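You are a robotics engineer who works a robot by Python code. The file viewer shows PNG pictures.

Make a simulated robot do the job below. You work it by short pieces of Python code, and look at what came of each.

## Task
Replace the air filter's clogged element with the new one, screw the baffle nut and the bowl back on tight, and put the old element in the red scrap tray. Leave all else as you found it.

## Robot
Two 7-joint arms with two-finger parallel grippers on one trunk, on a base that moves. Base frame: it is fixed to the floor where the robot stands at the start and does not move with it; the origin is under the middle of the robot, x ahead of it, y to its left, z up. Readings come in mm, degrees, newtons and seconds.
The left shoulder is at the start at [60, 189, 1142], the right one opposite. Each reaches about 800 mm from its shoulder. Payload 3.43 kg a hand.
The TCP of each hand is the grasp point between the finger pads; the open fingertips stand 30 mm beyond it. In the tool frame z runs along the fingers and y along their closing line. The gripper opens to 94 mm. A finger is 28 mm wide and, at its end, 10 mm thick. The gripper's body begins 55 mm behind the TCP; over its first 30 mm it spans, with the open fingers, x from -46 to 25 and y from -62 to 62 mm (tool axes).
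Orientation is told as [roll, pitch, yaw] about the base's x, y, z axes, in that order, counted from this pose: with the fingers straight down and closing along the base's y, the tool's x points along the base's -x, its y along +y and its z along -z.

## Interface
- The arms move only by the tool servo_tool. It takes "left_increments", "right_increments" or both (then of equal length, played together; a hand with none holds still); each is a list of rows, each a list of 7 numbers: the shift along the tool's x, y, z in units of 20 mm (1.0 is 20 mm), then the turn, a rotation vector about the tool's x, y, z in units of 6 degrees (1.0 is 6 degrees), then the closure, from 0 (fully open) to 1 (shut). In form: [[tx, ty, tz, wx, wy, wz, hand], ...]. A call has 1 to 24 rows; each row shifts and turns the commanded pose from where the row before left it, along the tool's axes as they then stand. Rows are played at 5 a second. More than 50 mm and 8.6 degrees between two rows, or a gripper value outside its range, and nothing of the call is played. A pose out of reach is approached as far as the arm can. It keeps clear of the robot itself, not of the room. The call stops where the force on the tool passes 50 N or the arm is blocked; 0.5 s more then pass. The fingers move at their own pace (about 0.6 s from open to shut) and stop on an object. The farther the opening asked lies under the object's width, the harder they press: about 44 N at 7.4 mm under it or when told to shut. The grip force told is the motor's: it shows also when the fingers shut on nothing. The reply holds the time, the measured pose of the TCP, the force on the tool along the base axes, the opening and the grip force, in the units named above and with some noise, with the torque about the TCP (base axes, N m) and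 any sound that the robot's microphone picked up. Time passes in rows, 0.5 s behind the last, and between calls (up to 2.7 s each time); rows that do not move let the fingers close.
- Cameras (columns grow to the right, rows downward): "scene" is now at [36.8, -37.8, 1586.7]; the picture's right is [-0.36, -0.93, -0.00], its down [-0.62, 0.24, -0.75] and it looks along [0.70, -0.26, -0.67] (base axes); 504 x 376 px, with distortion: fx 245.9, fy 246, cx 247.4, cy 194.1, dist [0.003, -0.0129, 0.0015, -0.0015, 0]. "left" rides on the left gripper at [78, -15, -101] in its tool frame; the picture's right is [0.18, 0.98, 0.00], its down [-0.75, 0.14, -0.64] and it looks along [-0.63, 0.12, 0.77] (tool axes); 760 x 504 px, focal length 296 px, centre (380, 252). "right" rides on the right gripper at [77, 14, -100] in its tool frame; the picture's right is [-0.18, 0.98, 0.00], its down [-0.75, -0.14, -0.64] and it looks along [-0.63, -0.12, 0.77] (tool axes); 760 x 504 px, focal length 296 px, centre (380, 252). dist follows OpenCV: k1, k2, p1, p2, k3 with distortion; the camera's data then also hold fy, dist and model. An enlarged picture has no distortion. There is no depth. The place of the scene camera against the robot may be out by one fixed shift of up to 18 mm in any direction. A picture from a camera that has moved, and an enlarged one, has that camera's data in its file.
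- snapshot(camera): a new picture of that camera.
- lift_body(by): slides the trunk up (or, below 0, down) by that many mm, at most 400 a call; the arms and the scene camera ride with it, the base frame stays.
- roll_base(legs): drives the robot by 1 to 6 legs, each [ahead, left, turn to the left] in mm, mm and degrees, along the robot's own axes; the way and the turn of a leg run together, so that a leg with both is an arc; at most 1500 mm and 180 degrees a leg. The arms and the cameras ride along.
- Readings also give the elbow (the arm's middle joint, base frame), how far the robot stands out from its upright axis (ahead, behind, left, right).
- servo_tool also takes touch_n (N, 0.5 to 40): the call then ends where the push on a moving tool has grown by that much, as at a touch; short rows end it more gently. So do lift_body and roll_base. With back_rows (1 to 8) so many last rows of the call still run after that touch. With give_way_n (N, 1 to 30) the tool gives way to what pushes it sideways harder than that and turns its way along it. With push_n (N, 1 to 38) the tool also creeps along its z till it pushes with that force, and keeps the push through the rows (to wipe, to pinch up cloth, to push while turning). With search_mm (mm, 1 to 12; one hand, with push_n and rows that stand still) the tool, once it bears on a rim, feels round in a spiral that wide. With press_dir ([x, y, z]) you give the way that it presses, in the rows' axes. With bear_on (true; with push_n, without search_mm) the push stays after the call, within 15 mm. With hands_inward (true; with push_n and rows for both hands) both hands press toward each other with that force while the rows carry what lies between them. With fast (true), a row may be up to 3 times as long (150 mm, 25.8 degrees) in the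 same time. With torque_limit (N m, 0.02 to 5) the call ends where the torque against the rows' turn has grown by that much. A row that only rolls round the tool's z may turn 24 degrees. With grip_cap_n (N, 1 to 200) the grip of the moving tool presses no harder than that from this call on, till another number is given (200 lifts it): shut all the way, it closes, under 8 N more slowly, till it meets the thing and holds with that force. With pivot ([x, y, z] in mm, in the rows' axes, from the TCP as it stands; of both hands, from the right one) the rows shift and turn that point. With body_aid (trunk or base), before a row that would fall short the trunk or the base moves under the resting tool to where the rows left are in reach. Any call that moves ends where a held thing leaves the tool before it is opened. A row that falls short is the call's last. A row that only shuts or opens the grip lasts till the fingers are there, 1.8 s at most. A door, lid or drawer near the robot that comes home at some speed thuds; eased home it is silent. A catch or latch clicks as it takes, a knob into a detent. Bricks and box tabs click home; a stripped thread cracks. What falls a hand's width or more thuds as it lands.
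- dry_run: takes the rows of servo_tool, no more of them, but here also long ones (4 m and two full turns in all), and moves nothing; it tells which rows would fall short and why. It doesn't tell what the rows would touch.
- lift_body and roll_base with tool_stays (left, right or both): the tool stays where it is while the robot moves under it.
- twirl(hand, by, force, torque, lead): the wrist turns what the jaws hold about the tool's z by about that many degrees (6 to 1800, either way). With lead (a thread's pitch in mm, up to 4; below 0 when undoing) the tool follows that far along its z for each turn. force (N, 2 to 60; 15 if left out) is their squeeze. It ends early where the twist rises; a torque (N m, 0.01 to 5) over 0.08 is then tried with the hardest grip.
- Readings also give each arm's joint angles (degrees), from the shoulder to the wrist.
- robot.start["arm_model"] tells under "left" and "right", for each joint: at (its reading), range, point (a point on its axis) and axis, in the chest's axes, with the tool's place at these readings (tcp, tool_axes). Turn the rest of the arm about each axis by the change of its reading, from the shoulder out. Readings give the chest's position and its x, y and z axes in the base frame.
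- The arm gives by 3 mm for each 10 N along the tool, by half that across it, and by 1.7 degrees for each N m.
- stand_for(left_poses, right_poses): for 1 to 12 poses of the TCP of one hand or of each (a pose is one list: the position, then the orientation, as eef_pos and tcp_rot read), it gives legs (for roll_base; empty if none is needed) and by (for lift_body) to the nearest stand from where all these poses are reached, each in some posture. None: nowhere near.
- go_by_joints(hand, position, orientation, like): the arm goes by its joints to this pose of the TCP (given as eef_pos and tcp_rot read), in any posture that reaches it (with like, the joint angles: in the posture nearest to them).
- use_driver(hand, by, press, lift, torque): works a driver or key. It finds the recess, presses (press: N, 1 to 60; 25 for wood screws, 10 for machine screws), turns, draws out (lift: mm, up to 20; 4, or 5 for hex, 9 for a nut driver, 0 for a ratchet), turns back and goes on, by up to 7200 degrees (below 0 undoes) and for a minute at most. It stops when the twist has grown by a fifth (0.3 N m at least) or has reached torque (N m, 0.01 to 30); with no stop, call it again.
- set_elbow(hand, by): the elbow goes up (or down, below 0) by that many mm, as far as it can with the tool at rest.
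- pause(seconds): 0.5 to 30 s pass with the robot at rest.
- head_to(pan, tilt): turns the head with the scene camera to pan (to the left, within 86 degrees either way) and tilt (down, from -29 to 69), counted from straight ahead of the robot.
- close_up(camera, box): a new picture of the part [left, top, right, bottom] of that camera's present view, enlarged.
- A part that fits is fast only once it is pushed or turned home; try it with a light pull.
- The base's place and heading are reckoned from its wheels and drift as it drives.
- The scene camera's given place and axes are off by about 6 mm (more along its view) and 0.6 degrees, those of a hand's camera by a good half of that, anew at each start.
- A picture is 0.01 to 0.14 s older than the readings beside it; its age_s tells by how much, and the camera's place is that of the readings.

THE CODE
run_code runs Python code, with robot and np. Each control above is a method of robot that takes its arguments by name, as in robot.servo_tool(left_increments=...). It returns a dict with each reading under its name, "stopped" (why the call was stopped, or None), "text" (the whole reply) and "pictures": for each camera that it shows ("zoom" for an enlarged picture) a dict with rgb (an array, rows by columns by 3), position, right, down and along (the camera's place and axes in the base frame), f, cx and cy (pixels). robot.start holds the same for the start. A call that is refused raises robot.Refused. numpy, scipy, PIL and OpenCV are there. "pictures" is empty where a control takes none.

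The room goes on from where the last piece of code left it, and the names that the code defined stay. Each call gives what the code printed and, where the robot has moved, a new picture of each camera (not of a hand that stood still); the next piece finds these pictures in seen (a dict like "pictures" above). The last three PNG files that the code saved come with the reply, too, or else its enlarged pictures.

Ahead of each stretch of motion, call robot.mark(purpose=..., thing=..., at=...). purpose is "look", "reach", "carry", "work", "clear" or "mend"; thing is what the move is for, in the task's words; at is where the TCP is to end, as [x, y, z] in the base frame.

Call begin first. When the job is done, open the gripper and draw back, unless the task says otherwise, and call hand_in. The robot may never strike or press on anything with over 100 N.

Request:
begin()

```text
The code runs in /workdir/runs/start0.
clock: 0.0
left_eef_pos: [414.6, 16.4, 1043.5]
left_tcp_rot: [0.1, 0.1, 0.1]
left_contact_force: [-0.3, -0.1, -1.0]
left_ft_torque: [-0.02, -0.01, 0.0]
left_opening: 94.1
left_finger_force: 0.0
left_joint angles: [-25.9, 22.8, 6.9, 103.3, 0.0, 46.9, 25.9]
left_elbow: [213.1, 111.4, 1408.9]
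right_eef_pos: [310.1, -418.1, 1102.8]
right_tcp_rot: [0.1, 0.0, 0.0]
right_contact_force: [0.7, 0.0, -0.2]
right_ft_torque: [-0.01, -0.02, -0.02]
right_opening: 94.2
right_finger_force: 0.1
right_joint angles: [42.5, 7.0, 10.4, 109.0, 0.0, 53.6, -42.5]
right_elbow: [132.4, -252.2, 1437.6]
trunk travel left (down, up): [-714.0, 276.0]
robot x, y, heading: [-3.8, 3.0, -0.3]
stands out: [467.0, 230.0, 275.0, 480.0]
chest position: [1.6, -1.1, 1142.5]
chest axes: [[1.0, 0.0, -0.0011], [0.0, 1.0, 0.001], [0.0011, -0.001, 1.0]]
head pan, tilt: [-20.8, 41.7]
at 0 s; pictures: scene, right, left
```

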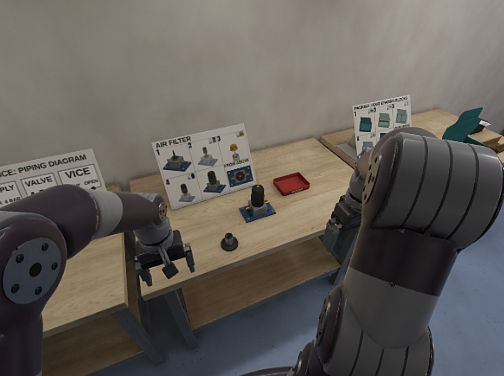

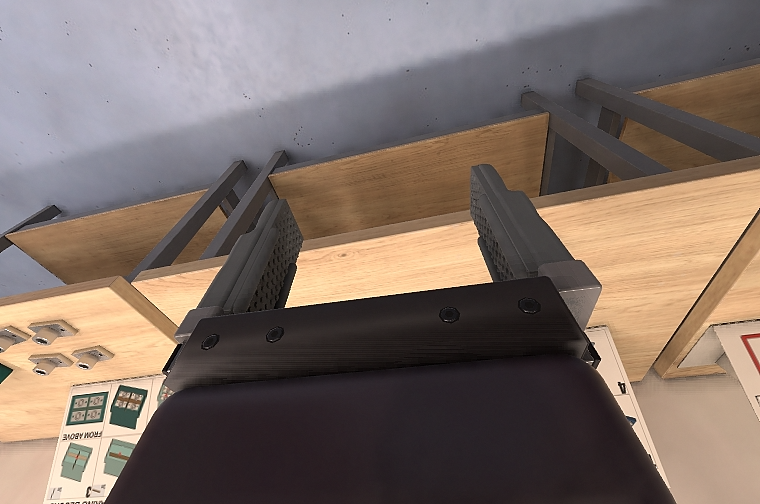

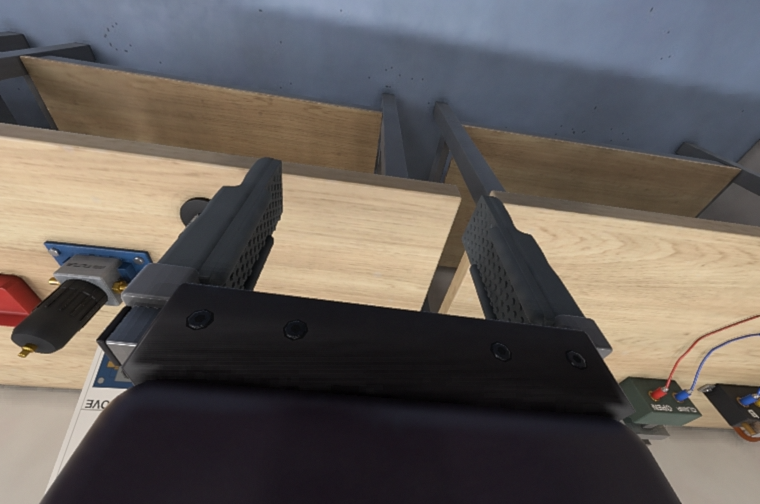

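```python
from PIL import Image
import json
print(robot.start.keys())
for k,p in robot.start['pictures'].items():
    print(k,{a:b for a,b in p.items() if a!='rgb'})
print(robot.start['arm_model'])
r=robot.close_up(camera='scene',box=[145,115,265,215])
r=robot.close_up(camera='scene',box=[210,165,320,260])
```

```text
dict_keys(['stopped', 'text', 'clock', 'left_eef_pos', 'left_tcp_rot', 'left_contact_force', 'left_ft_torque', 'left_opening', 'left_finger_force', 'left_joint angles', 'left_elbow', 'right_eef_pos', 'right_tcp_rot', 'right_contact_force', 'right_ft_torque', 'right_opening', 'right_finger_force', 'right_joint angles', 'right_elbow', 'trunk travel left (down, up)', 'robot x, y, heading', 'stands out', 'chest position', 'chest axes', 'head pan, tilt', 'pictures', 'arm_model'])
scene {'position': array([  36.8,  -37.8, 1586.7]), 'right': array([-3.554e-01, -9.347e-01, -6.000e-04]), 'down': array([-0.6224,  0.2371, -0.746 ]), 'along': array([ 0.6974, -0.2648, -0.666 ]), 'f': 245.9, 'cx': 247.4, 'cy': 194.1, 'fy': 246.0, 'dist': array([ 0.003 , -0.0129,  0.0015, -0.0015,  0.    ]), 'model': 'radial', 'age_s': 0.047}
right {'position': array([ 231.3, -404.5, 1201.8]), 'right': array([ 0.1843,  0.9828, -0.0017]), 'down': array([ 0.7551, -0.1404,  0.6403]), 'along': array([ 0.6291, -0.1194, -0.7681]), 'f': 296.5, 'cx': 380.0, 'cy': 252.0, 'age_s': 0.02}
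left {'position': array([ 336.5,    2.5, 1145.2]), 'right': array([-1.845e-01,  9.828e-01,  7.000e-04]), 'down': array([0.755 , 0.1412, 0.6404]), 'along': array([ 0.6292,  0.1187, -0.768 ]), 'f': 296.5, 'cx': 380.0, 'cy': 252.0, 'age_s': 0.037}
{'left': {'at': [-25.91, 22.85, 6.95, 103.28, 0.0, 46.92, 25.91], 'range': [[-129.0, 129.0], [-18.0, 155.0], [-26.0, 95.0], [2.0, 147.0], [-164.0, 164.0], [-115.0, 55.0], [-172.0, 172.0]], 'point': [[58.8, 189.9, -99.7], [58.7, 190.0, 0.3], [114.0, 163.2, 146.7], [211.9, 115.7, 267.4], [290.1, 77.7, 233.7], [411.1, 18.9, 108.3], [411.2, 18.8, 38.3]], 'axis': [[-0.0011, 0.001, 1.0], [0.437, 0.8994, -0.0004], [0.437, 0.8994, -0.0004], [0.437, 0.8994, -0.0004], [-0.6578, 0.3199, 0.6819], [0.4371, 0.8994, -0.0004], [-0.0012, 0.001, 1.0]], 'slides': [False, False, False, False, False, False, False], 'tcp': [411.3, 18.6, -96.7], 'tool_axes': [[-1.0, 0.0, -0.0012], [0.0, 1.0, -0.001], [0.0012, -0.001, -1.0]]}, 'right': {'at': [42.5, 6.97, 10.41, 109.04, -0.01, 53.58, -42.5], 'range': [[-129.0, 129.0], [-18.0, 155.0], [-26.0, 95.0], [2.0, 147.0], [-164.0, 164.0], [-115.0, 55.0], [-172.0, 172.0]], 'point': [[58.8, -187.7, -99.3], [58.7, -187.6, 0.7], [72.8, -200.5, 158.3], [132.0, -254.7, 299.6], [198.5, -315.7, 276.2], [307.8, -415.8, 167.2], [307.8, -415.9, 97.2]], 'axis': [[0.0011, -0.001, -1.0], [0.6755, 0.7373, 0.0], [0.6755, 0.7373, 0.0], [0.6755, 0.7373, 0.0], [0.594, -0.5442, -0.5925], [0.6755, 0.7374, -0.0001], [0.001, -0.0011, -1.0]], 'slides': [False, False, False, False, False, False, False], 'tcp': [308.0, -416.0, -37.8], 'tool_axes': [[-1.0, -0.0001, -0.001], [-0.0001, 1.0, -0.0011], [0.001, -0.0011, -1.0]]}}
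at 0 s; pictures: 002_zoom.png, 003_zoom.png
```

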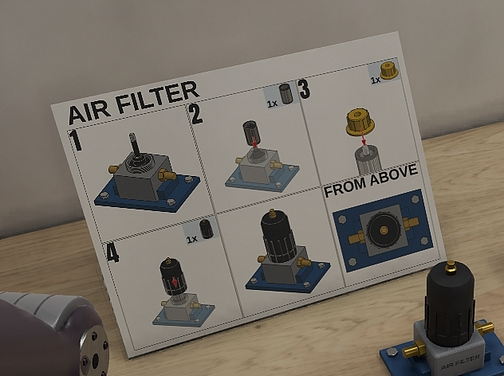

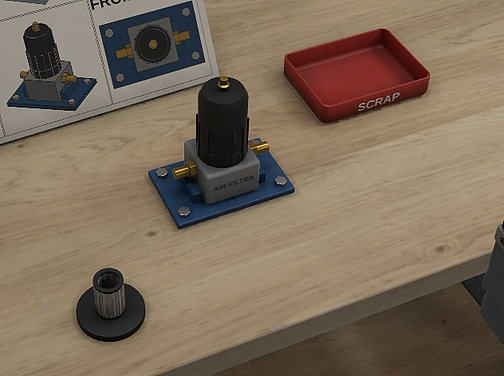

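```python
Z={}
def zoom(cam,box,name=None,scale=2):
    r=robot.close_up(camera=cam,box=box)
    p=r['pictures']['zoom']
    if name:
        Z[name]=p
        im=Image.fromarray(p['rgb']); im=im.resize((int(im.width*scale),int(im.height*scale)),Image.LANCZOS); im.save(name+'.png')
    return p
p=zoom('scene',[152,122,232,182],'z1')
p=zoom('scene',[225,175,290,225],'z2')
p=zoom('scene',[205,222,255,260],'z3')
print({a:b for a,b in p.items() if a!='rgb'},p['rgb'].shape)
```

```text
{'position': array([  36.8,  -37.8, 1586.7]), 'right': array([-3.554e-01, -9.347e-01, -6.000e-04]), 'down': array([-0.6224,  0.2371, -0.746 ]), 'along': array([ 0.6974, -0.2648, -0.666 ]), 'f': 2437.4, 'cx': 424.2, 'cy': -276.2, 'age_s': 0.047} (376, 504, 3)
at 0 s; pictures: z1.png, z2.png, z3.png
```

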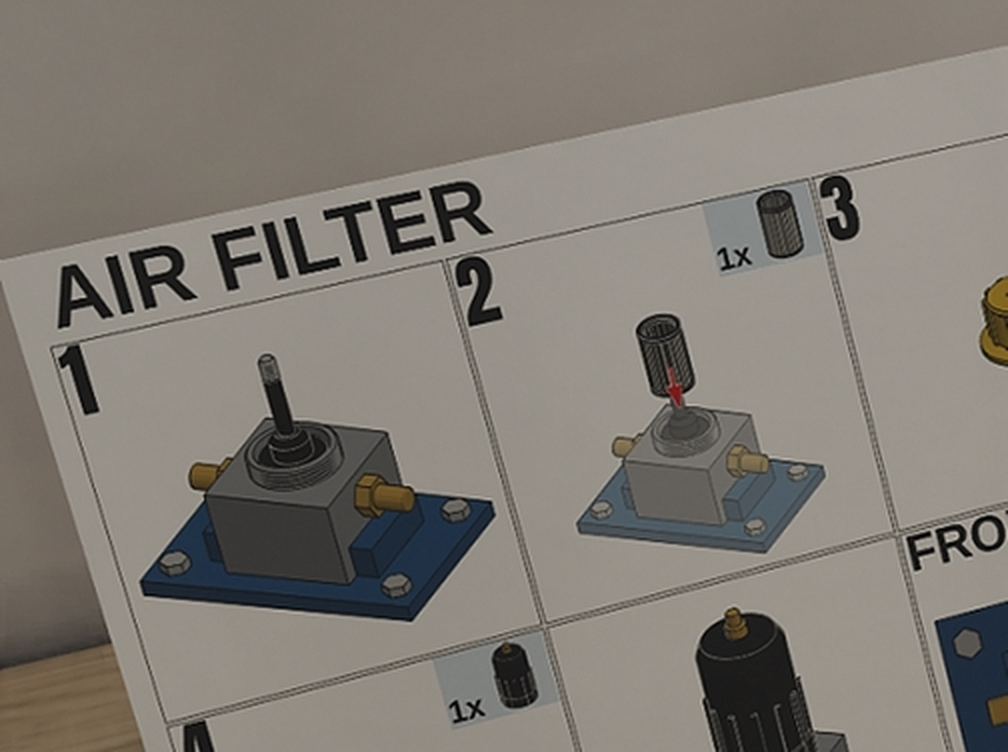

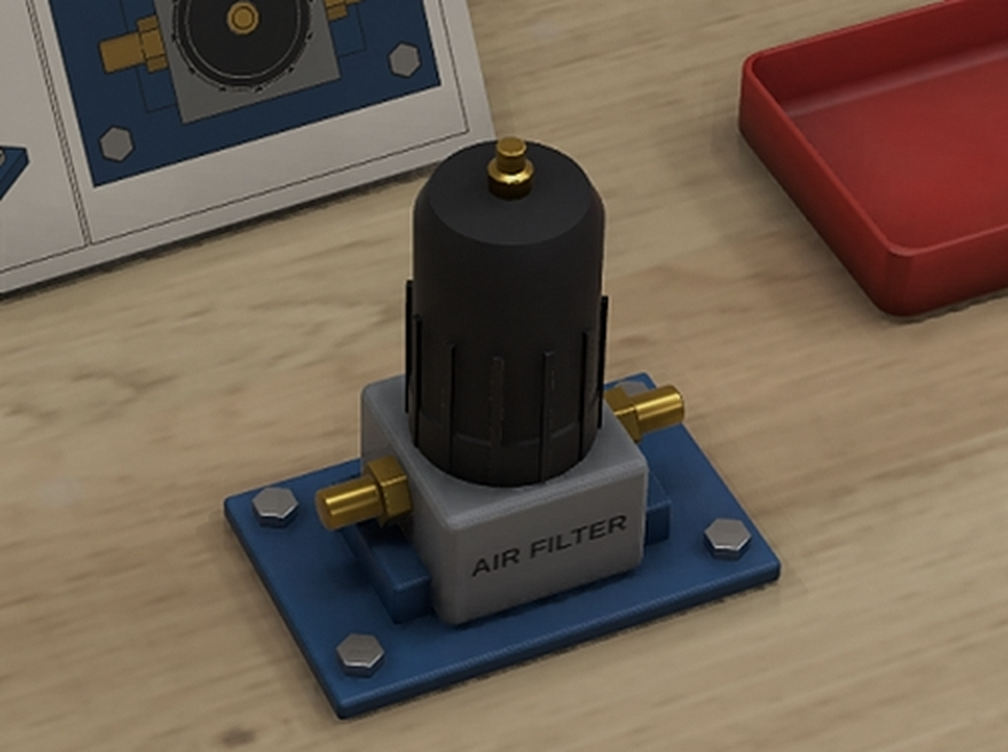

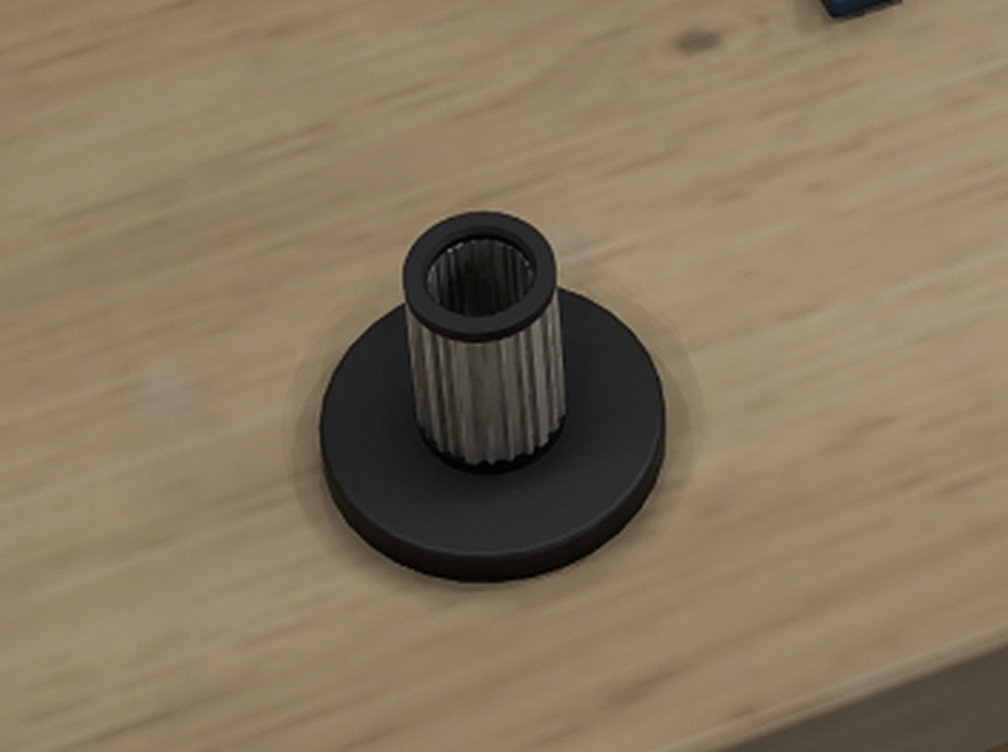

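```python
p=zoom('scene',[195,122,260,172],'z4')
p=zoom('left',[0,230,190,370],'z5',1.4)
p=zoom('scene',[160,160,260,215],'z6')
```

```text
at 0 s; pictures: z4.png, z5.png, z6.png
```

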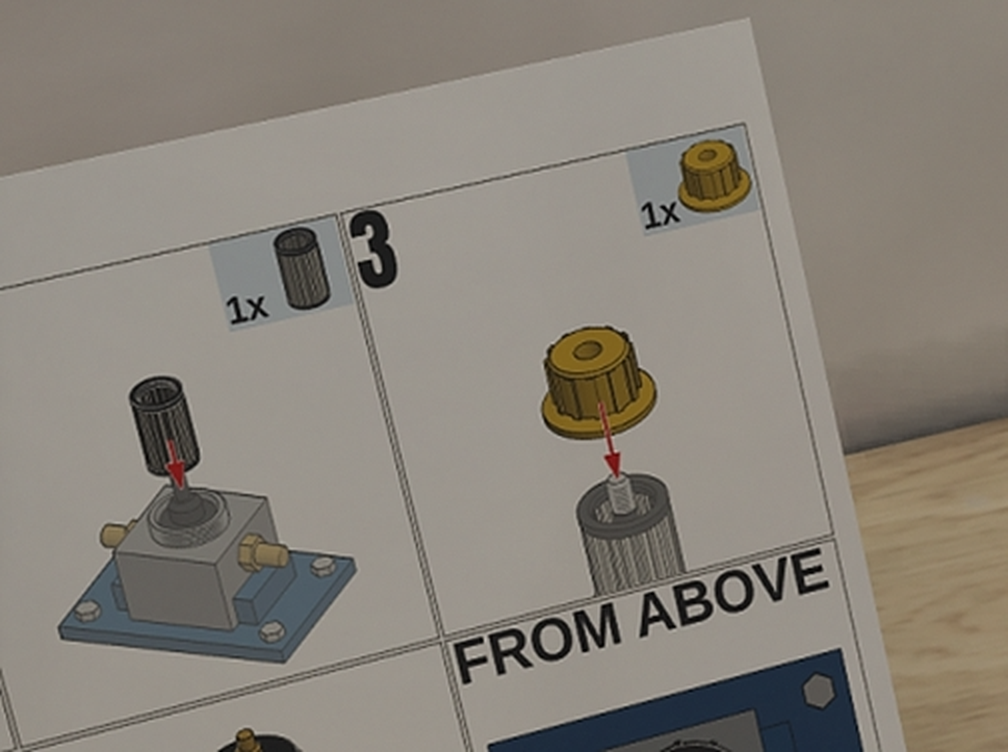

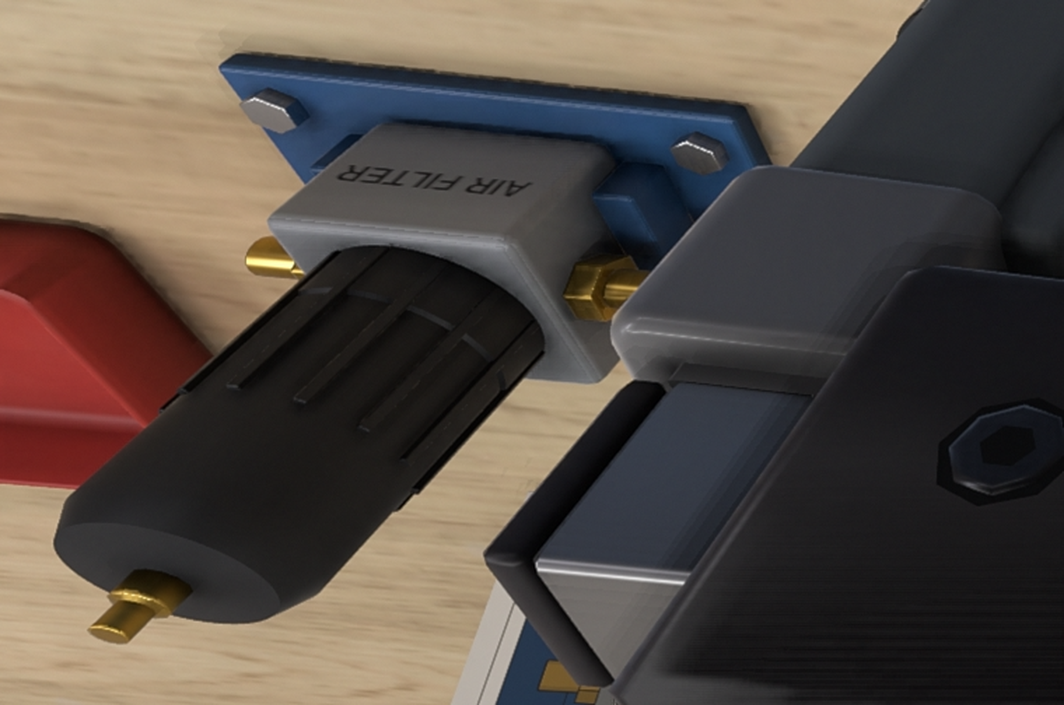

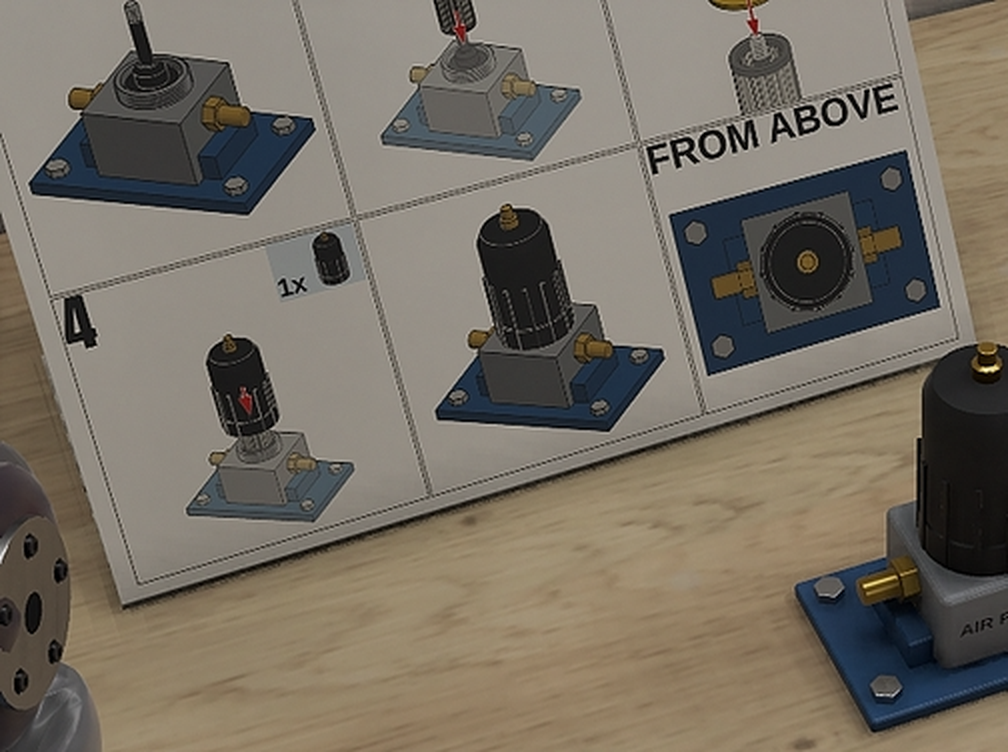

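```python
def ray(p,u,v,s=1.0):
    u=(u+0.5)/s-0.5; v=(v+0.5)/s-0.5
    x=(u-p['cx'])/p['f']; y=(v-p['cy'])/p.get('fy',p['f'])
    d=p['along']+x*p['right']+y*p['down']
    return np.array(p['position'],float), d/np.linalg.norm(d)
def tri(*rays):
    A=np.zeros((3,3));b=np.zeros(3)
    for o,d in rays:
        M=np.eye(3)-np.outer(d,d);A+=M;b+=M@o
    X=np.linalg.solve(A,b)
    res=[float(np.linalg.norm((np.eye(3)-np.outer(d,d))@(X-o))) for o,d in rays]
    return X.round(1),np.round(res,1)
def onz(r,z):
    o,d=r; return (o+d*(z-o[2])/d[2]).round(1)
def proj(p,X,s=1.0):
    d=np.array(X,float)-p['position']; z=d@p['along']
    return ((p['cx']+p['f']*(d@p['right'])/z+0.5)*s-0.5,(p['cy']+p.get('fy',p['f'])*(d@p['down'])/z+0.5)*s-0.5)
for n,a,b in [('drain',(511,145),(108,633)),('boltL',(360,652),(697,153)),('boltR',(727,536),(268,112)),('headL',(447,522),(510,243)),('headR',(644,462),(272,220)),('plateL',(341,703),(738,112)),('plateR',(778,562),(222,68))]:
    print(n,tri(ray(Z['z2'],*a,2),ray(Z['z5'],*b,1.4)))
print(Z['z5']['rgb'].shape)
```

```text
drain (array([ 725.8, -348.1,  959.3]), array([4.9, 4.9]))
boltL (array([ 686.7, -289.7,  823.3]), array([4.9, 4.9]))
boltR (array([ 691.9, -404. ,  823.2]), array([4.5, 4.5]))
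headL (array([ 692.9, -317.7,  859. ]), array([4.8, 4.8]))
headR (array([ 696.1, -378.2,  858.1]), array([4.6, 4.6]))
plateL (array([ 677. , -280.5,  815.1]), array([5.5, 5.5]))
plateR (array([ 682.6, -416. ,  817.3]), array([4.3, 4.3]))
(504, 760, 3)
at 0 s; pictures: none, as the robot has not moved
```

```python
S=robot.start['pictures']['scene']
p=zoom('scene',[265,160,325,205],'z7')
zt=810
print('disc top centre',onz(ray(Z['z3'],492,420,2),zt+8), 'disc L/R',onz(ray(Z['z3'],320,425,2),zt+8),onz(ray(Z['z3'],665,420,2),zt+8))
for z in (850,855,860,865,870): print(z,'elem top',onz(ray(Z['z3'],480,272,2),z),onz(ray(Z['z3'],403,274,2),z),onz(ray(Z['z3'],558,272,2),z))
print('edge',onz(ray(S,141,298),zt),onz(ray(S,325,229),zt), 'far', onz(ray(S,130,182),zt),onz(ray(S,320,163),zt))
print('sign',onz(ray(S,172,210),zt),onz(ray(S,257,183),zt))
print('tray',[onz(ray(S,*q),zt+20) for q in [(273,179),(298,172),(311,183),(283,193)]])
for z in (940,945,950): print(z,'bowl',onz(ray(Z['z2'],510,193,2),z),onz(ray(Z['z2'],425,195,2),z),onz(ray(Z['z2'],592,192,2),z))
print('bowl w',onz(ray(Z['z2'],413,230,2),935),onz(ray(Z['z2'],606,230,2),935))
```

```text
disc top centre [ 602.3 -178.5  818. ] disc L/R [ 613. -147.  818.] [ 590.4 -209.8  818. ]
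850 elem top [ 612.6 -181.   850. ] [ 617.4 -167.2  850. ] [ 607.4 -194.9  850. ]
855 elem top [ 608.7 -180.1  855. ] [ 613.5 -166.3  855. ] [ 603.5 -193.9  855. ]
860 elem top [ 604.8 -179.1  860. ] [ 609.5 -165.4  860. ] [ 599.6 -192.8  860. ]
865 elem top [ 600.9 -178.1  865. ] [ 605.6 -164.5  865. ] [ 595.7 -191.7  865. ]
870 elem top [ 597.  -177.1  870. ] [ 601.7 -163.7  870. ] [ 591.9 -190.7  870. ]
edge [502.7 152.1 810. ] [ 536.8 -567.1  810. ] far [1145.3  171.9  810. ] [ 948.4 -813.   810. ]
sign [870.2   2.6 810. ] [ 910.8 -421.   810. ]
tray [array([ 889.1, -497.3,  830. ]), array([ 895.9, -642.1,  830. ]), array([ 794.8, -656.6,  830. ]), array([ 777.5, -495.9,  830. ])]
940 bowl [ 734.8 -348.5  940. ] [ 742.2 -326.8  940. ] [ 727.3 -369.4  940. ]
945 bowl [ 729.4 -346.1  945. ] [ 736.8 -324.5  945. ] [ 722.  -366.8  945. ]
950 bowl [ 724.  -343.7  950. ] [ 731.3 -322.3  950. ] [ 716.7 -364.3  950. ]
bowl w [ 735.3 -320.6  935. ] [ 716.8 -369.1  935. ]
at 0 s; pictures: z7.png
```

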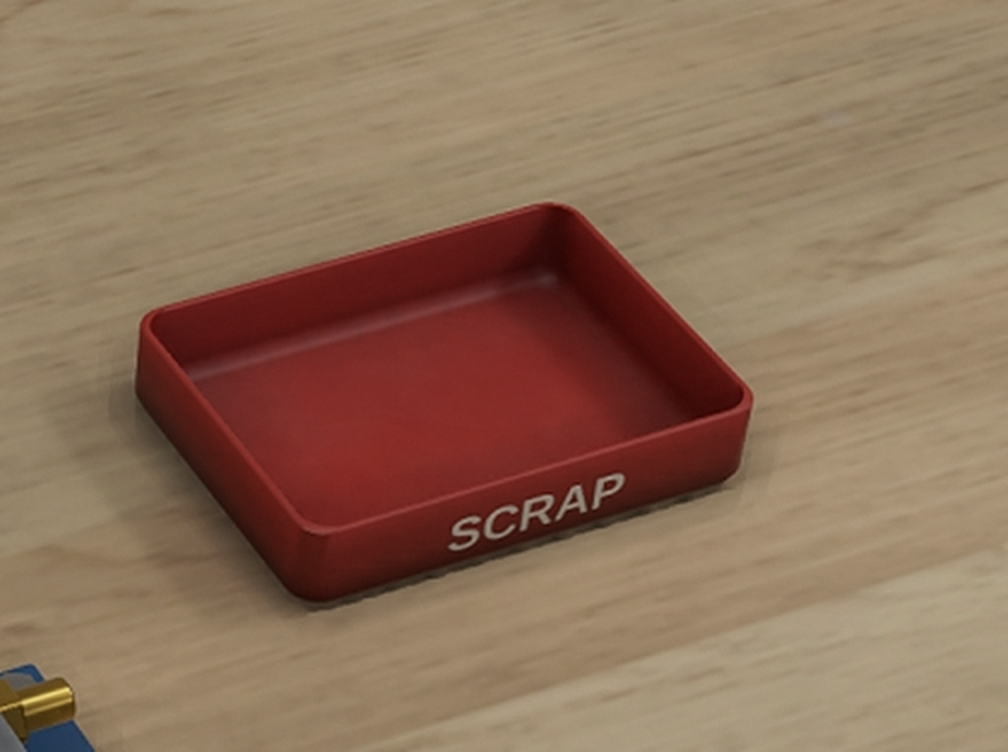

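```python
L0=robot.start['pictures']['left'];R0=robot.start['pictures']['right']
print('shelf +y corner',tri(ray(S,191,331),ray(L0,383,110),ray(R0,549,113)))
print('shelf -y corner',tri(ray(L0,22,57),ray(R0,272,174)))
print('foot',tri(ray(L0,390,93),ray(R0,528,95)))
print('top +y corner',tri(ray(S,141,296),ray(L0,461,196)))
poses=[[727,-347,925,0,0,0],[727,-347,1020,0,0,0],[830,-565,860,0,0,0],[602,-178,870,0,0,0]]
print(robot.stand_for(right_poses=poses))
print(robot.stand_for(right_poses=poses[:3],left_poses=[poses[0],poses[1],poses[3]]))
```

```text
shelf +y corner (array([571.8,  57.6, 233.6]), array([ 8.8, 10.1,  5. ]))
shelf -y corner (array([ 591.7, -838.8,  281.1]), array([2.8, 2.8]))
foot (array([569. ,  78.2,   5.7]), array([9.1, 9.1]))
top +y corner (array([521.8, 155.2, 779.7]), array([6.2, 6.2]))
{'stopped': None, 'text': 'legs: [[300.0, -150.0, 0.0]]\nby: 0.0', 'legs': [[300.0, -150.0, 0.0]], 'by': 0.0, 'pictures': {}}
{'stopped': None, 'text': 'legs: [[300.0, -225.0, 0.0]]\nby: 0.0', 'legs': [[300.0, -225.0, 0.0]], 'by': 0.0, 'pictures': {}}
at 0 s; pictures: scene
```

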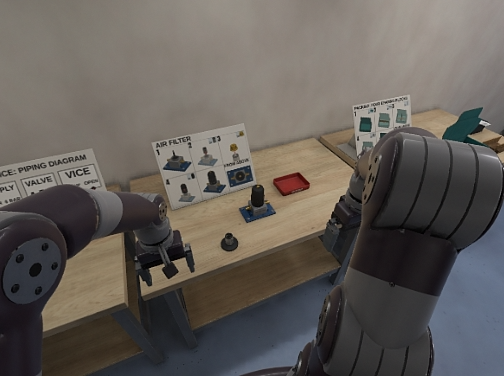

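```python
def show(r,keys=None):
    print(r['text'])
robot.mark(purpose='reach',thing='bowl',at=[665,-285,1043])
r=robot.roll_base(legs=[[255,-300,0]])
show(r)
```

```text
clock: 2.3
left_eef_pos: [668.1, -284.7, 1044.5]
left_tcp_rot: [0.2, 0.2, 0.3]
left_contact_force: [0.1, -0.8, 0.0]
left_ft_torque: [0.01, 0.01, -0.02]
left_opening: 94.1
left_finger_force: 0.1
left_joint angles: [-25.8, 22.4, 7.0, 103.8, 0.0, 46.8, 25.8]
left_elbow: [465.3, -188.8, 1412.1]
right_eef_pos: [565.4, -720.2, 1103.2]
right_tcp_rot: [0.1, 0.2, 0.2]
right_contact_force: [-0.1, -0.2, 0.1]
right_ft_torque: [0.02, -0.02, -0.01]
right_opening: 94.2
right_finger_force: 0.0
right_joint angles: [42.4, 6.5, 10.4, 109.4, 0.0, 53.7, -42.4]
right_elbow: [385.8, -551.6, 1442.0]
trunk travel left (down, up): [-714.0, 276.0]
robot x, y, heading: [250.4, -300.4, 0.1]
stands out: [467.0, 230.0, 273.0, 481.0]
chest position: [256.9, -306.2, 1141.4]
chest axes: [[1.0, 0.0033, -0.003], [-0.0033, 1.0, 0.0034], [0.003, -0.0034, 1.0]]
head pan, tilt: [-20.8, 41.7]
at 2 s; pictures: scene, right, left
```

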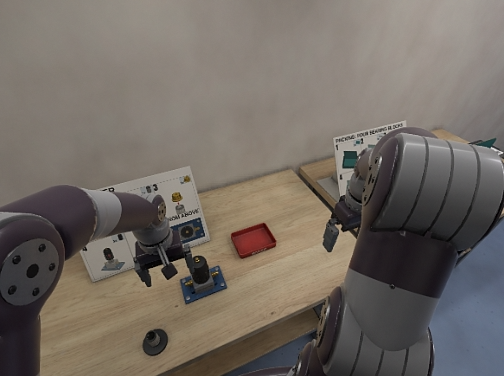

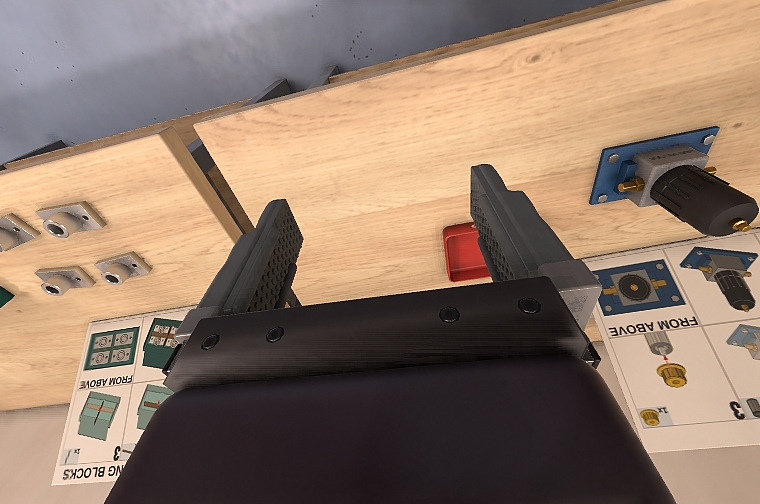

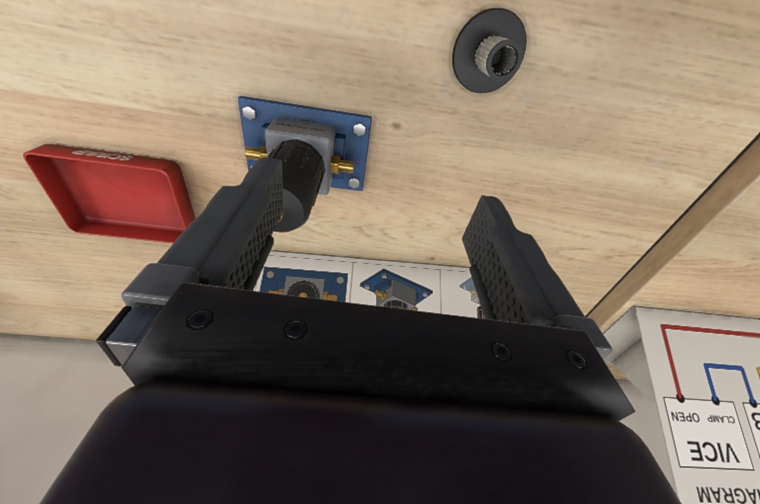

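```python
p=zoom('scene',[168,250,238,308],'a1')
p=zoom('left',[215,85,395,240],'a2',1.4)
p=zoom('right',[575,115,760,245],'a3',1.4)
```

```text
at 2 s; pictures: a1.png, a2.png, a3.png
```

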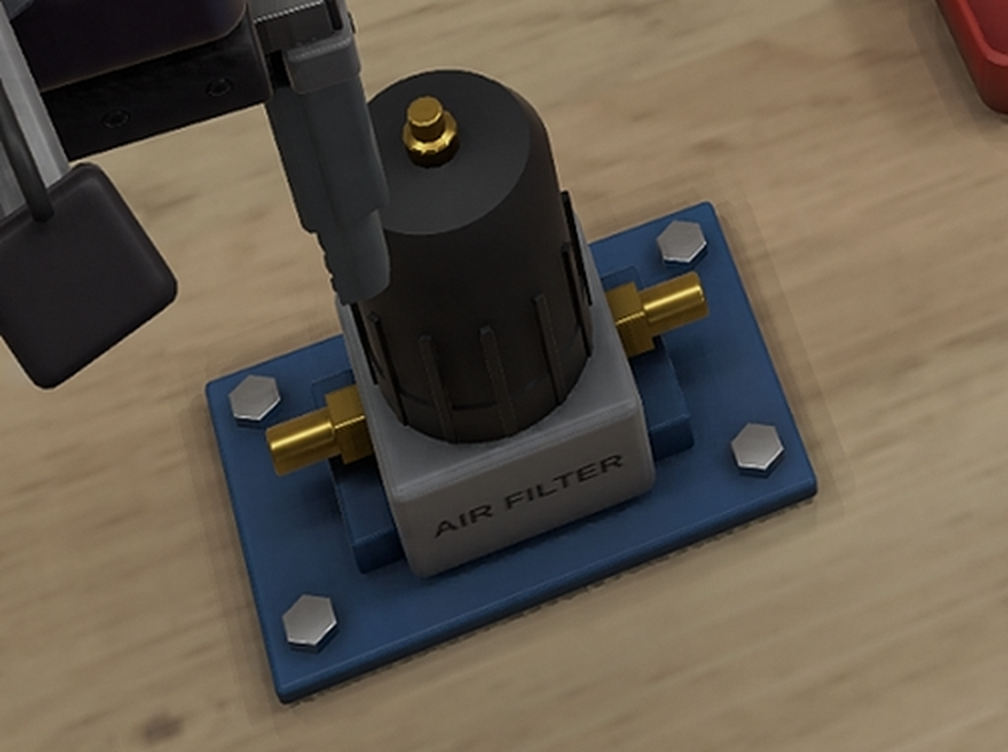

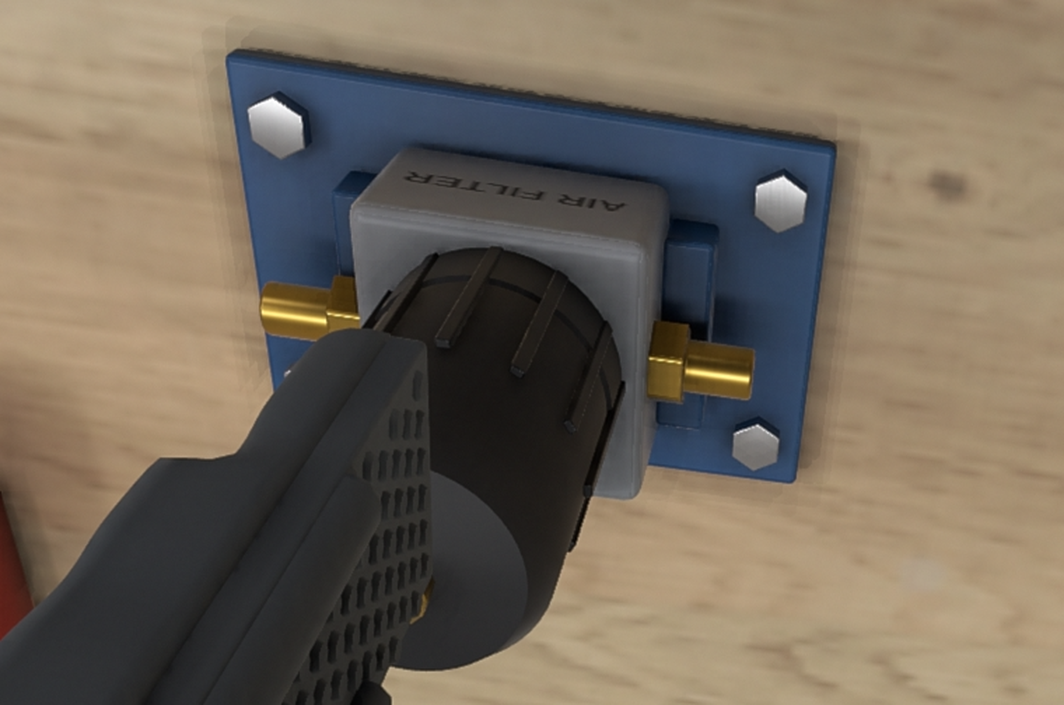

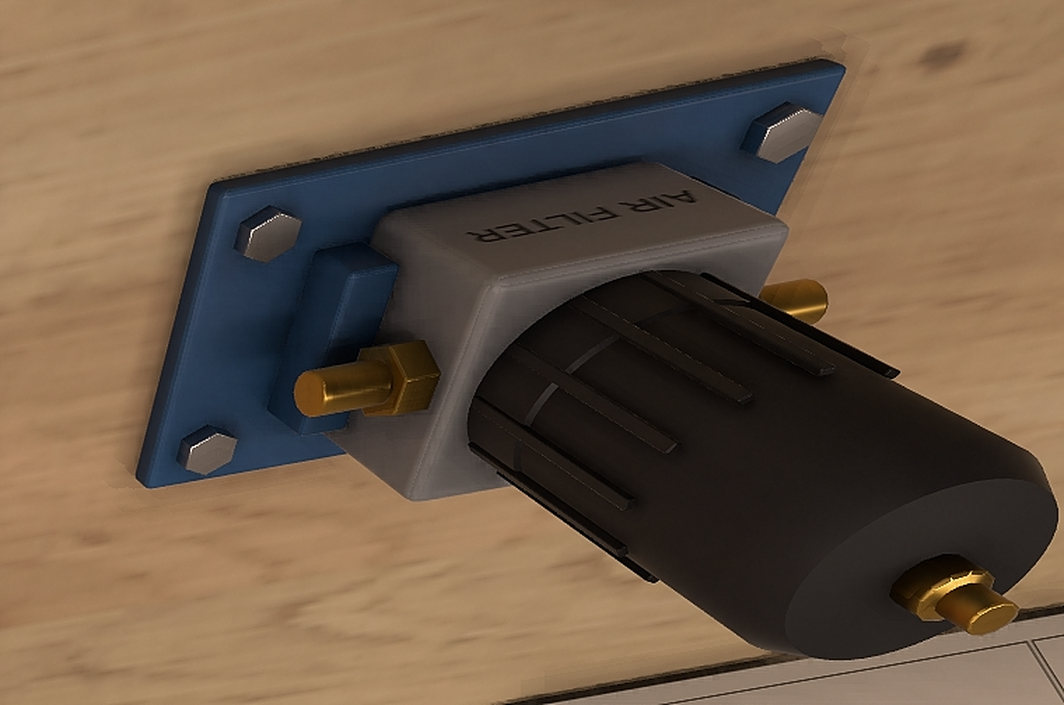

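```python
pts={ # scene(2x), left(1.4), right(1.4)
'bFL':((310,620),(780,204),(789,134)),
'bFR':((757,447),(276,127),(271,237)),
'bBL':((255,398),(756,447),None),
'bBR':((682,241),None,(209,453)),
'hFL':((397,492),(642,243),(785,228)),
'hFR':((637,404),(357,212),(494,282)),
'drain':((423,111),None,(992,618)),
'knot':((163,728),(946,186),(941,56)),
}
P={}
for n,(a,b,c) in pts.items():
    rs=[]
    if a: rs.append(ray(Z['a1'],*a,2))
    if b: rs.append(ray(Z['a2'],*b,1.4))
    if c: rs.append(ray(Z['a3'],*c,1.4))
    print(n,tri(*rs), ' hands only', tri(*rs[1:]) if len(rs)==3 else '')
for z in (818,821,824):
    a=[onz(ray(Z['a2'],*pts[k][1],1.4),z) for k in ('bFL','bFR','bBL')]
    b=[onz(ray(Z['a3'],*pts[k][2],1.4),z) for k in ('bFL','bFR','bBR')]
    c=[onz(ray(Z['a1'],*pts[k][0],2),z) for k in ('bFL','bFR','bBL','bBR')]
    print(z,'L',(a[1]+a[2])/2,np.linalg.norm(a[0]-a[1]),np.linalg.norm(a[0]-a[2]),'R',(b[0]+b[2])/2,np.linalg.norm(b[0]-b[1]),np.linalg.norm(b[1]-b[2]),'S',np.mean(c,0),np.linalg.norm(c[0]-c[1]),np.linalg.norm(c[0]-c[2]))
```

```text
bFL (array([ 704.2, -297. ,  805. ]), array([5.5, 4.3, 1.4]))  hands only (array([ 701.6, -300.7,  806.8]), array([0.4, 0.4]))
bFR (array([ 707.5, -415. ,  808.2]), array([6.5, 4.5, 2.5]))  hands only (array([ 705.3, -418.8,  809.2]), array([0.2, 0.2]))
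bBL (array([ 726.7, -296.8,  882. ]), array([1.9, 1.9]))  hands only 
bBR (array([ 779.1, -407.6,  798.4]), array([2.3, 2.3]))  hands only 
hFL (array([ 707. , -325.7,  843.6]), array([6.4, 5.1, 1.8]))  hands only (array([ 704.1, -329.5,  844.6]), array([1., 1.]))
hFR (array([ 709.5, -386.7,  844.4]), array([6. , 4.2, 2.5]))  hands only (array([ 707.2, -390.3,  845.2]), array([0.4, 0.4]))
drain (array([ 745.4, -348.3,  941.4]), array([1.9, 1.9]))  hands only 
knot (array([ 696.7, -256.7,  791.8]), array([5.2, 4.3, 1.1]))  hands only (array([ 694.1, -260.5,  793.8]), array([0.8, 0.8]))
818 L [ 731.4  -356.75  818.  ] 115.08800980119518 63.15773903489582 R [ 729.15 -367.5   818.  ] 113.09358956191991 61.74665982869026 S [ 735.25  -349.825  818.   ] 115.2918036982682 63.549193543270086
821 L [ 730.15 -356.25  821.  ] 114.08878121883852 62.658199782630234 R [ 727.25 -370.15  821.  ] 112.19028478437869 61.247040744839296 S [ 733.55 -349.8   821.  ] 114.8921233157434 63.349348852217844
824 L [ 728.9 -355.7  824. ] 112.98570706067204 62.05876247557633 R [ 725.4  -372.75  824.  ] 111.3909332037397 60.74742792909018 S [ 731.825 -349.775  824.   ] 114.3925259796286 63.14950514453778
at 2 s; pictures: none, as the robot has not moved
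```

```python
z=808
a=[onz(ray(Z['a2'],*pts[k][1],1.4),z) for k in ('bFL','bFR','bBL')]
b=[onz(ray(Z['a3'],*pts[k][2],1.4),z) for k in ('bFL','bFR','bBR')]
c=[onz(ray(Z['a1'],*pts[k][0],2),z) for k in ('bFL','bFR','bBL','bBR')]
print('L',(a[1]+a[2])/2,np.linalg.norm(a[0]-a[1]),np.linalg.norm(a[0]-a[2]),'R',(b[0]+b[2])/2,np.linalg.norm(b[0]-b[1]),np.linalg.norm(b[1]-b[2]),'S',np.mean(c,0),np.linalg.norm(c[0]-c[1]),np.linalg.norm(c[0]-c[2]))
AX=np.array([735.5,-358.5])
def onaxis(r,ax):
    return tri(r,(np.array([ax[0],ax[1],0.]),np.array([0,0,1.])))
print('drain R',onaxis(ray(Z['a3'],992,618,1.4),AX))
print('top R',onaxis(ray(Z['a3'],921,568,1.4),AX))
print('drain S',onaxis(ray(Z['a1'],423,111,2),np.mean(c,0)))
print('top S',onaxis(ray(Z['a1'],436,151,2),np.mean(c,0)))
print('rib tops',tri(ray(Z['a2'],443,342,1.4),ray(Z['a3'],744,399,1.4)),tri(ray(Z['a2'],518,371,1.4),ray(Z['a3'],826,370,1.4)))
from PIL import ImageDraw
def overlay(name,circles,s,out=None,lines=()):
    p=Z[name]
    im=Image.fromarray(p['rgb']); im=im.resize((int(im.width*s),int(im.height*s)),Image.LANCZOS)
    d=ImageDraw.Draw(im)
    for (cx,cy,cz,rad) in circles:
        for t in np.linspace(0,2*np.pi,72):
            u,v=proj(p,[cx+rad*np.cos(t),cy+rad*np.sin(t),cz],s)
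            d.ellipse([u-1,v-1,u+1,v+1],fill=(0,255,0))
    im.save((out or name+'_o')+'.png')
cs=[(*AX,845,26),(*AX,928,26),(*AX,934,22),(*AX,948,3.5)]
overlay('a2',cs,1.4);overlay('a3',cs,1.4)
```

```text
L [ 735.7 -358.5  808. ] 118.59317012374702 65.164560920795 R [ 735.4  -358.65  808.  ] 116.09517647172082 63.349348852217844 S [ 741.025 -349.9    808.   ] 116.89452510703828 64.44850657695643
drain R (array([ 735.8, -358.7,  948.2]), array([0.3, 0.3]))
top R (array([ 735.4, -358.4,  932.2]), array([0.2, 0.2]))
drain S (array([ 741. , -349.2,  950.9]), array([0.7, 0.7]))
top S (array([ 741. , -349.6,  934.1]), array([0.3, 0.3]))
rib tops (array([ 717.4, -363.3,  886.4]), array([2.7, 2.7])) (array([ 717.4, -347.7,  885.9]), array([0.6, 0.6]))
at 2 s; pictures: a2_o.png, a3_o.png
```

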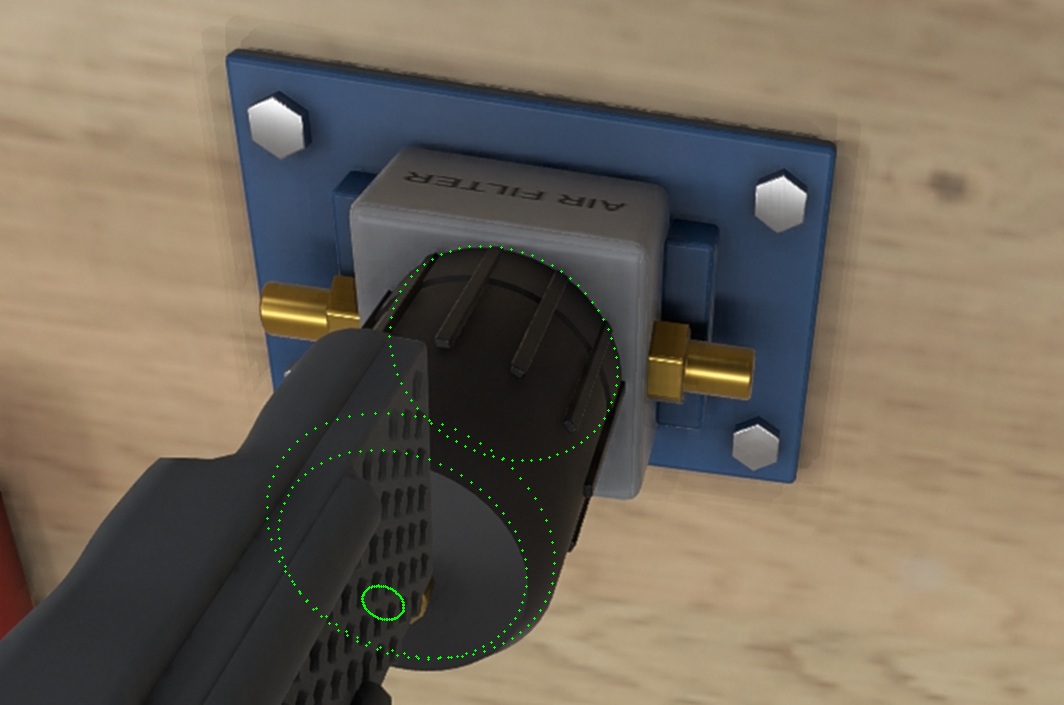

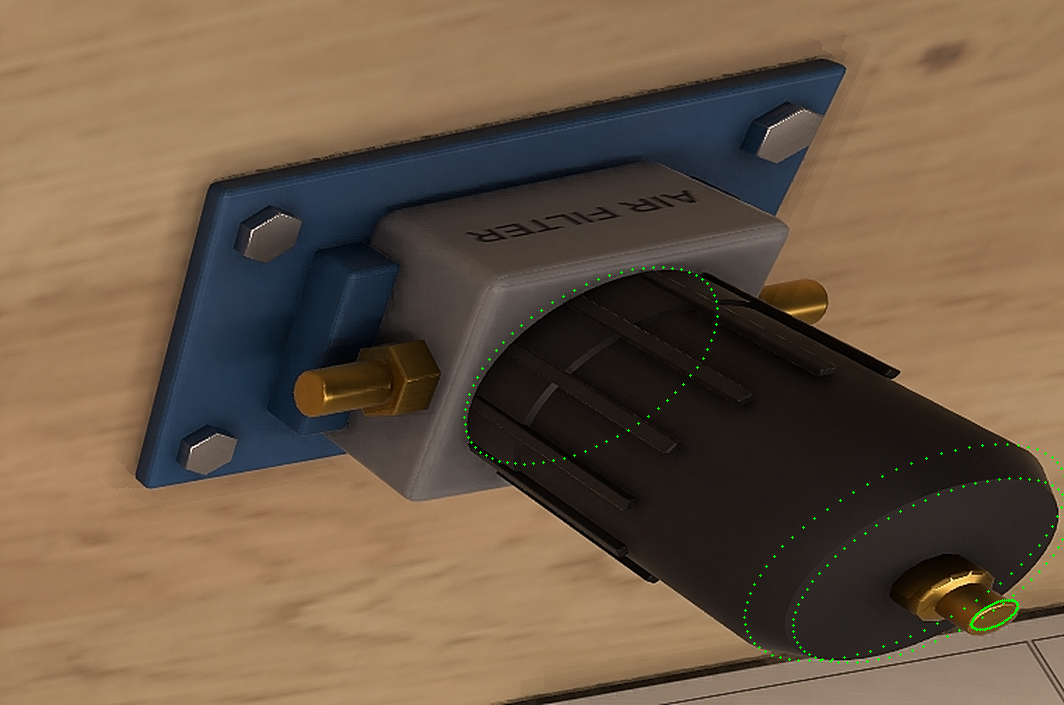

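```python
from scipy.spatial.transform import Rotation as Rot
from scipy.interpolate import splprep, splev
R00=np.diag([-1.,1,-1])
def Rof(rpy): return Rot.from_euler('xyz',rpy,degrees=True).as_matrix()@R00
ST={'r':r}
def upd(r):
    if 'left_eef_pos' in r: ST['r']=r
    return r
def pose(h):
    r=ST['r']; return np.array(r[h+'_eef_pos'],float),np.array(r[h+'_tcp_rot'],float)
def brief(r,hs=('left','right')):
    print('t',r.get('clock'),'stopped:',r['stopped'])
    for h in hs:
        print(h,'pos',r[h+'_eef_pos'],'rot',r[h+'_tcp_rot'],'F',r[h+'_contact_force'],'T',r[h+'_ft_torque'],'open',r[h+'_opening'],'grip',r[h+'_finger_force'],'q',r[h+'_joint angles'])
    known=('clock','left_','right_','trunk travel','robot x','stands out','chest','head pan')
    for l in r['text'].split('\n'):
        if not l.startswith(known): print('  >',l)
def rounded(P,rad):
    P=[np.array(p,float) for p in P]; out=[P[0]]
    for i in range(1,len(P)-1):
        a,b,c=P[i-1],P[i],P[i+1]
        la,lc=np.linalg.norm(a-b),np.linalg.norm(c-b)
        ra=min(rad,la*(1 if i==1 else .5)); rc=min(rad,lc*(1 if i==len(P)-2 else .5))
        A=b+(a-b)/la*ra; C=b+(c-b)/lc*rc
        for t in np.linspace(0,1,15): out.append((1-t)**2*A+2*t*(1-t)*b+t*t*C)
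    out.append(P[-1]); return np.array(out)
def plan(h,way,rpy=None,g0=0,g1=None,n=None,rad=30,vmax=40,rspan=(0,1),gspan=(0,1),start=None):
    p0,e0=pose(h) if start is None else start
    if rpy is None: rpy=e0
    if g1 is None: g1=g0
    C=rounded([p0]+list(way),rad)
    s=np.r_[0,np.cumsum(np.linalg.norm(np.diff(C,axis=0),axis=1))]; Ltot=s[-1]
    R0=Rof(e0); dv=Rot.from_matrix(R0.T@Rof(rpy)).as_rotvec(); ang=np.degrees(np.linalg.norm(dv))
    if n is None: n=int(min(24,max(2,np.ceil(1.5*Ltot/vmax),np.ceil(1.5*ang/8.0/(rspan[1]-rspan[0])))))
    rows=[];pp=p0;Rp=R0
    for i in range(1,n+1):
        t=i/n; u=3*t*t-2*t**3
        p=np.array([np.interp(u*Ltot,s,C[:,k]) for k in range(3)])
        tr=np.clip((t-rspan[0])/(rspan[1]-rspan[0]),0,1); ur=0.5*tr+0.5*(3*tr*tr-2*tr**3)
        R=R0@Rot.from_rotvec(dv*ur).as_matrix()
        g=g0+(g1-g0)*np.clip((t-gspan[0])/(gspan[1]-gspan[0]),0,1)
        rows.append([*(Rp.T@(p-pp)/20),*(np.degrees(Rot.from_matrix(Rp.T@R).as_rotvec())/6),float(g)])
        pp=p;Rp=R
    return [[float(x) for x in row] for row in rows]
def servo(h,rows,**k):
    r=upd(robot.servo_tool(**{h+'_increments':rows},**k)); brief(r,(h,)); return r
def G(w): return float(1-w/94.)
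AX=np.array([736.,-358.5])
rows=plan('left',[[*AX,1005],[*AX,917]],[0,0,0],0,G(76),rad=25,vmax=30,gspan=(0.3,1))
print(len(rows)); print(robot.dry_run(left_increments=rows)['text'])
robot.mark(purpose='reach',thing='bowl',at=[*AX,917])
r=servo('left',rows)
```

```text
10
every row is in reach
t 5.2 stopped: None
left pos [734.4, -358.0, 920.6] rot [-0.1, -0.3, -0.1] F [0.7, -0.8, -0.5] T [0.01, 0.01, 0.0] open 76.0 grip 0.0 q [-30.4, 49.9, 7.8, 79.3, -0.1, 42.6, 30.0]
  > left joints allow a turn about the tool's z of: [200.0, -140.0]
at 5 s; pictures: scene, left
```

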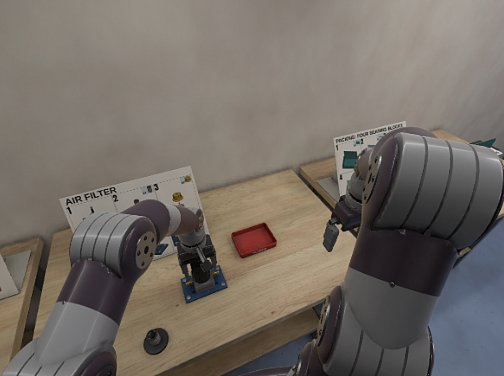

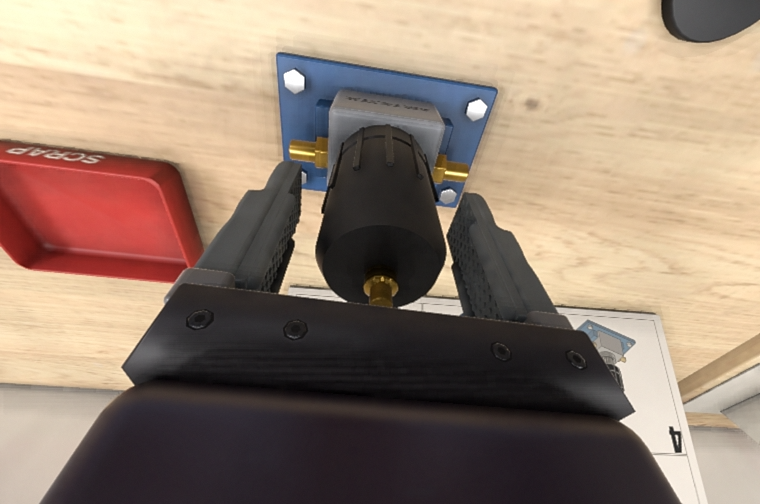

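```python
r=robot.snapshot(camera='left'); print(r['text'])
p=zoom('left',[240,40,520,320],'b1',1.6)
print({a:b for a,b in p.items() if a!='rgb'})
cs=[(*AX,845,26),(*AX,927,26),(*AX,933,22.5),(*AX,948,3.5)]
overlay('b1',cs,1.6)
```

```text
taken
{'position': array([ 655.5, -372. , 1021.3]), 'right': array([-0.1823,  0.9832, -0.0033]), 'down': array([0.7514, 0.1415, 0.6445]), 'along': array([ 0.6342,  0.115 , -0.7646]), 'f': 533.7, 'cx': 380.0, 'cy': 381.6, 'age_s': 0.035}
at 5 s; pictures: b1.png, b1_o.png
```

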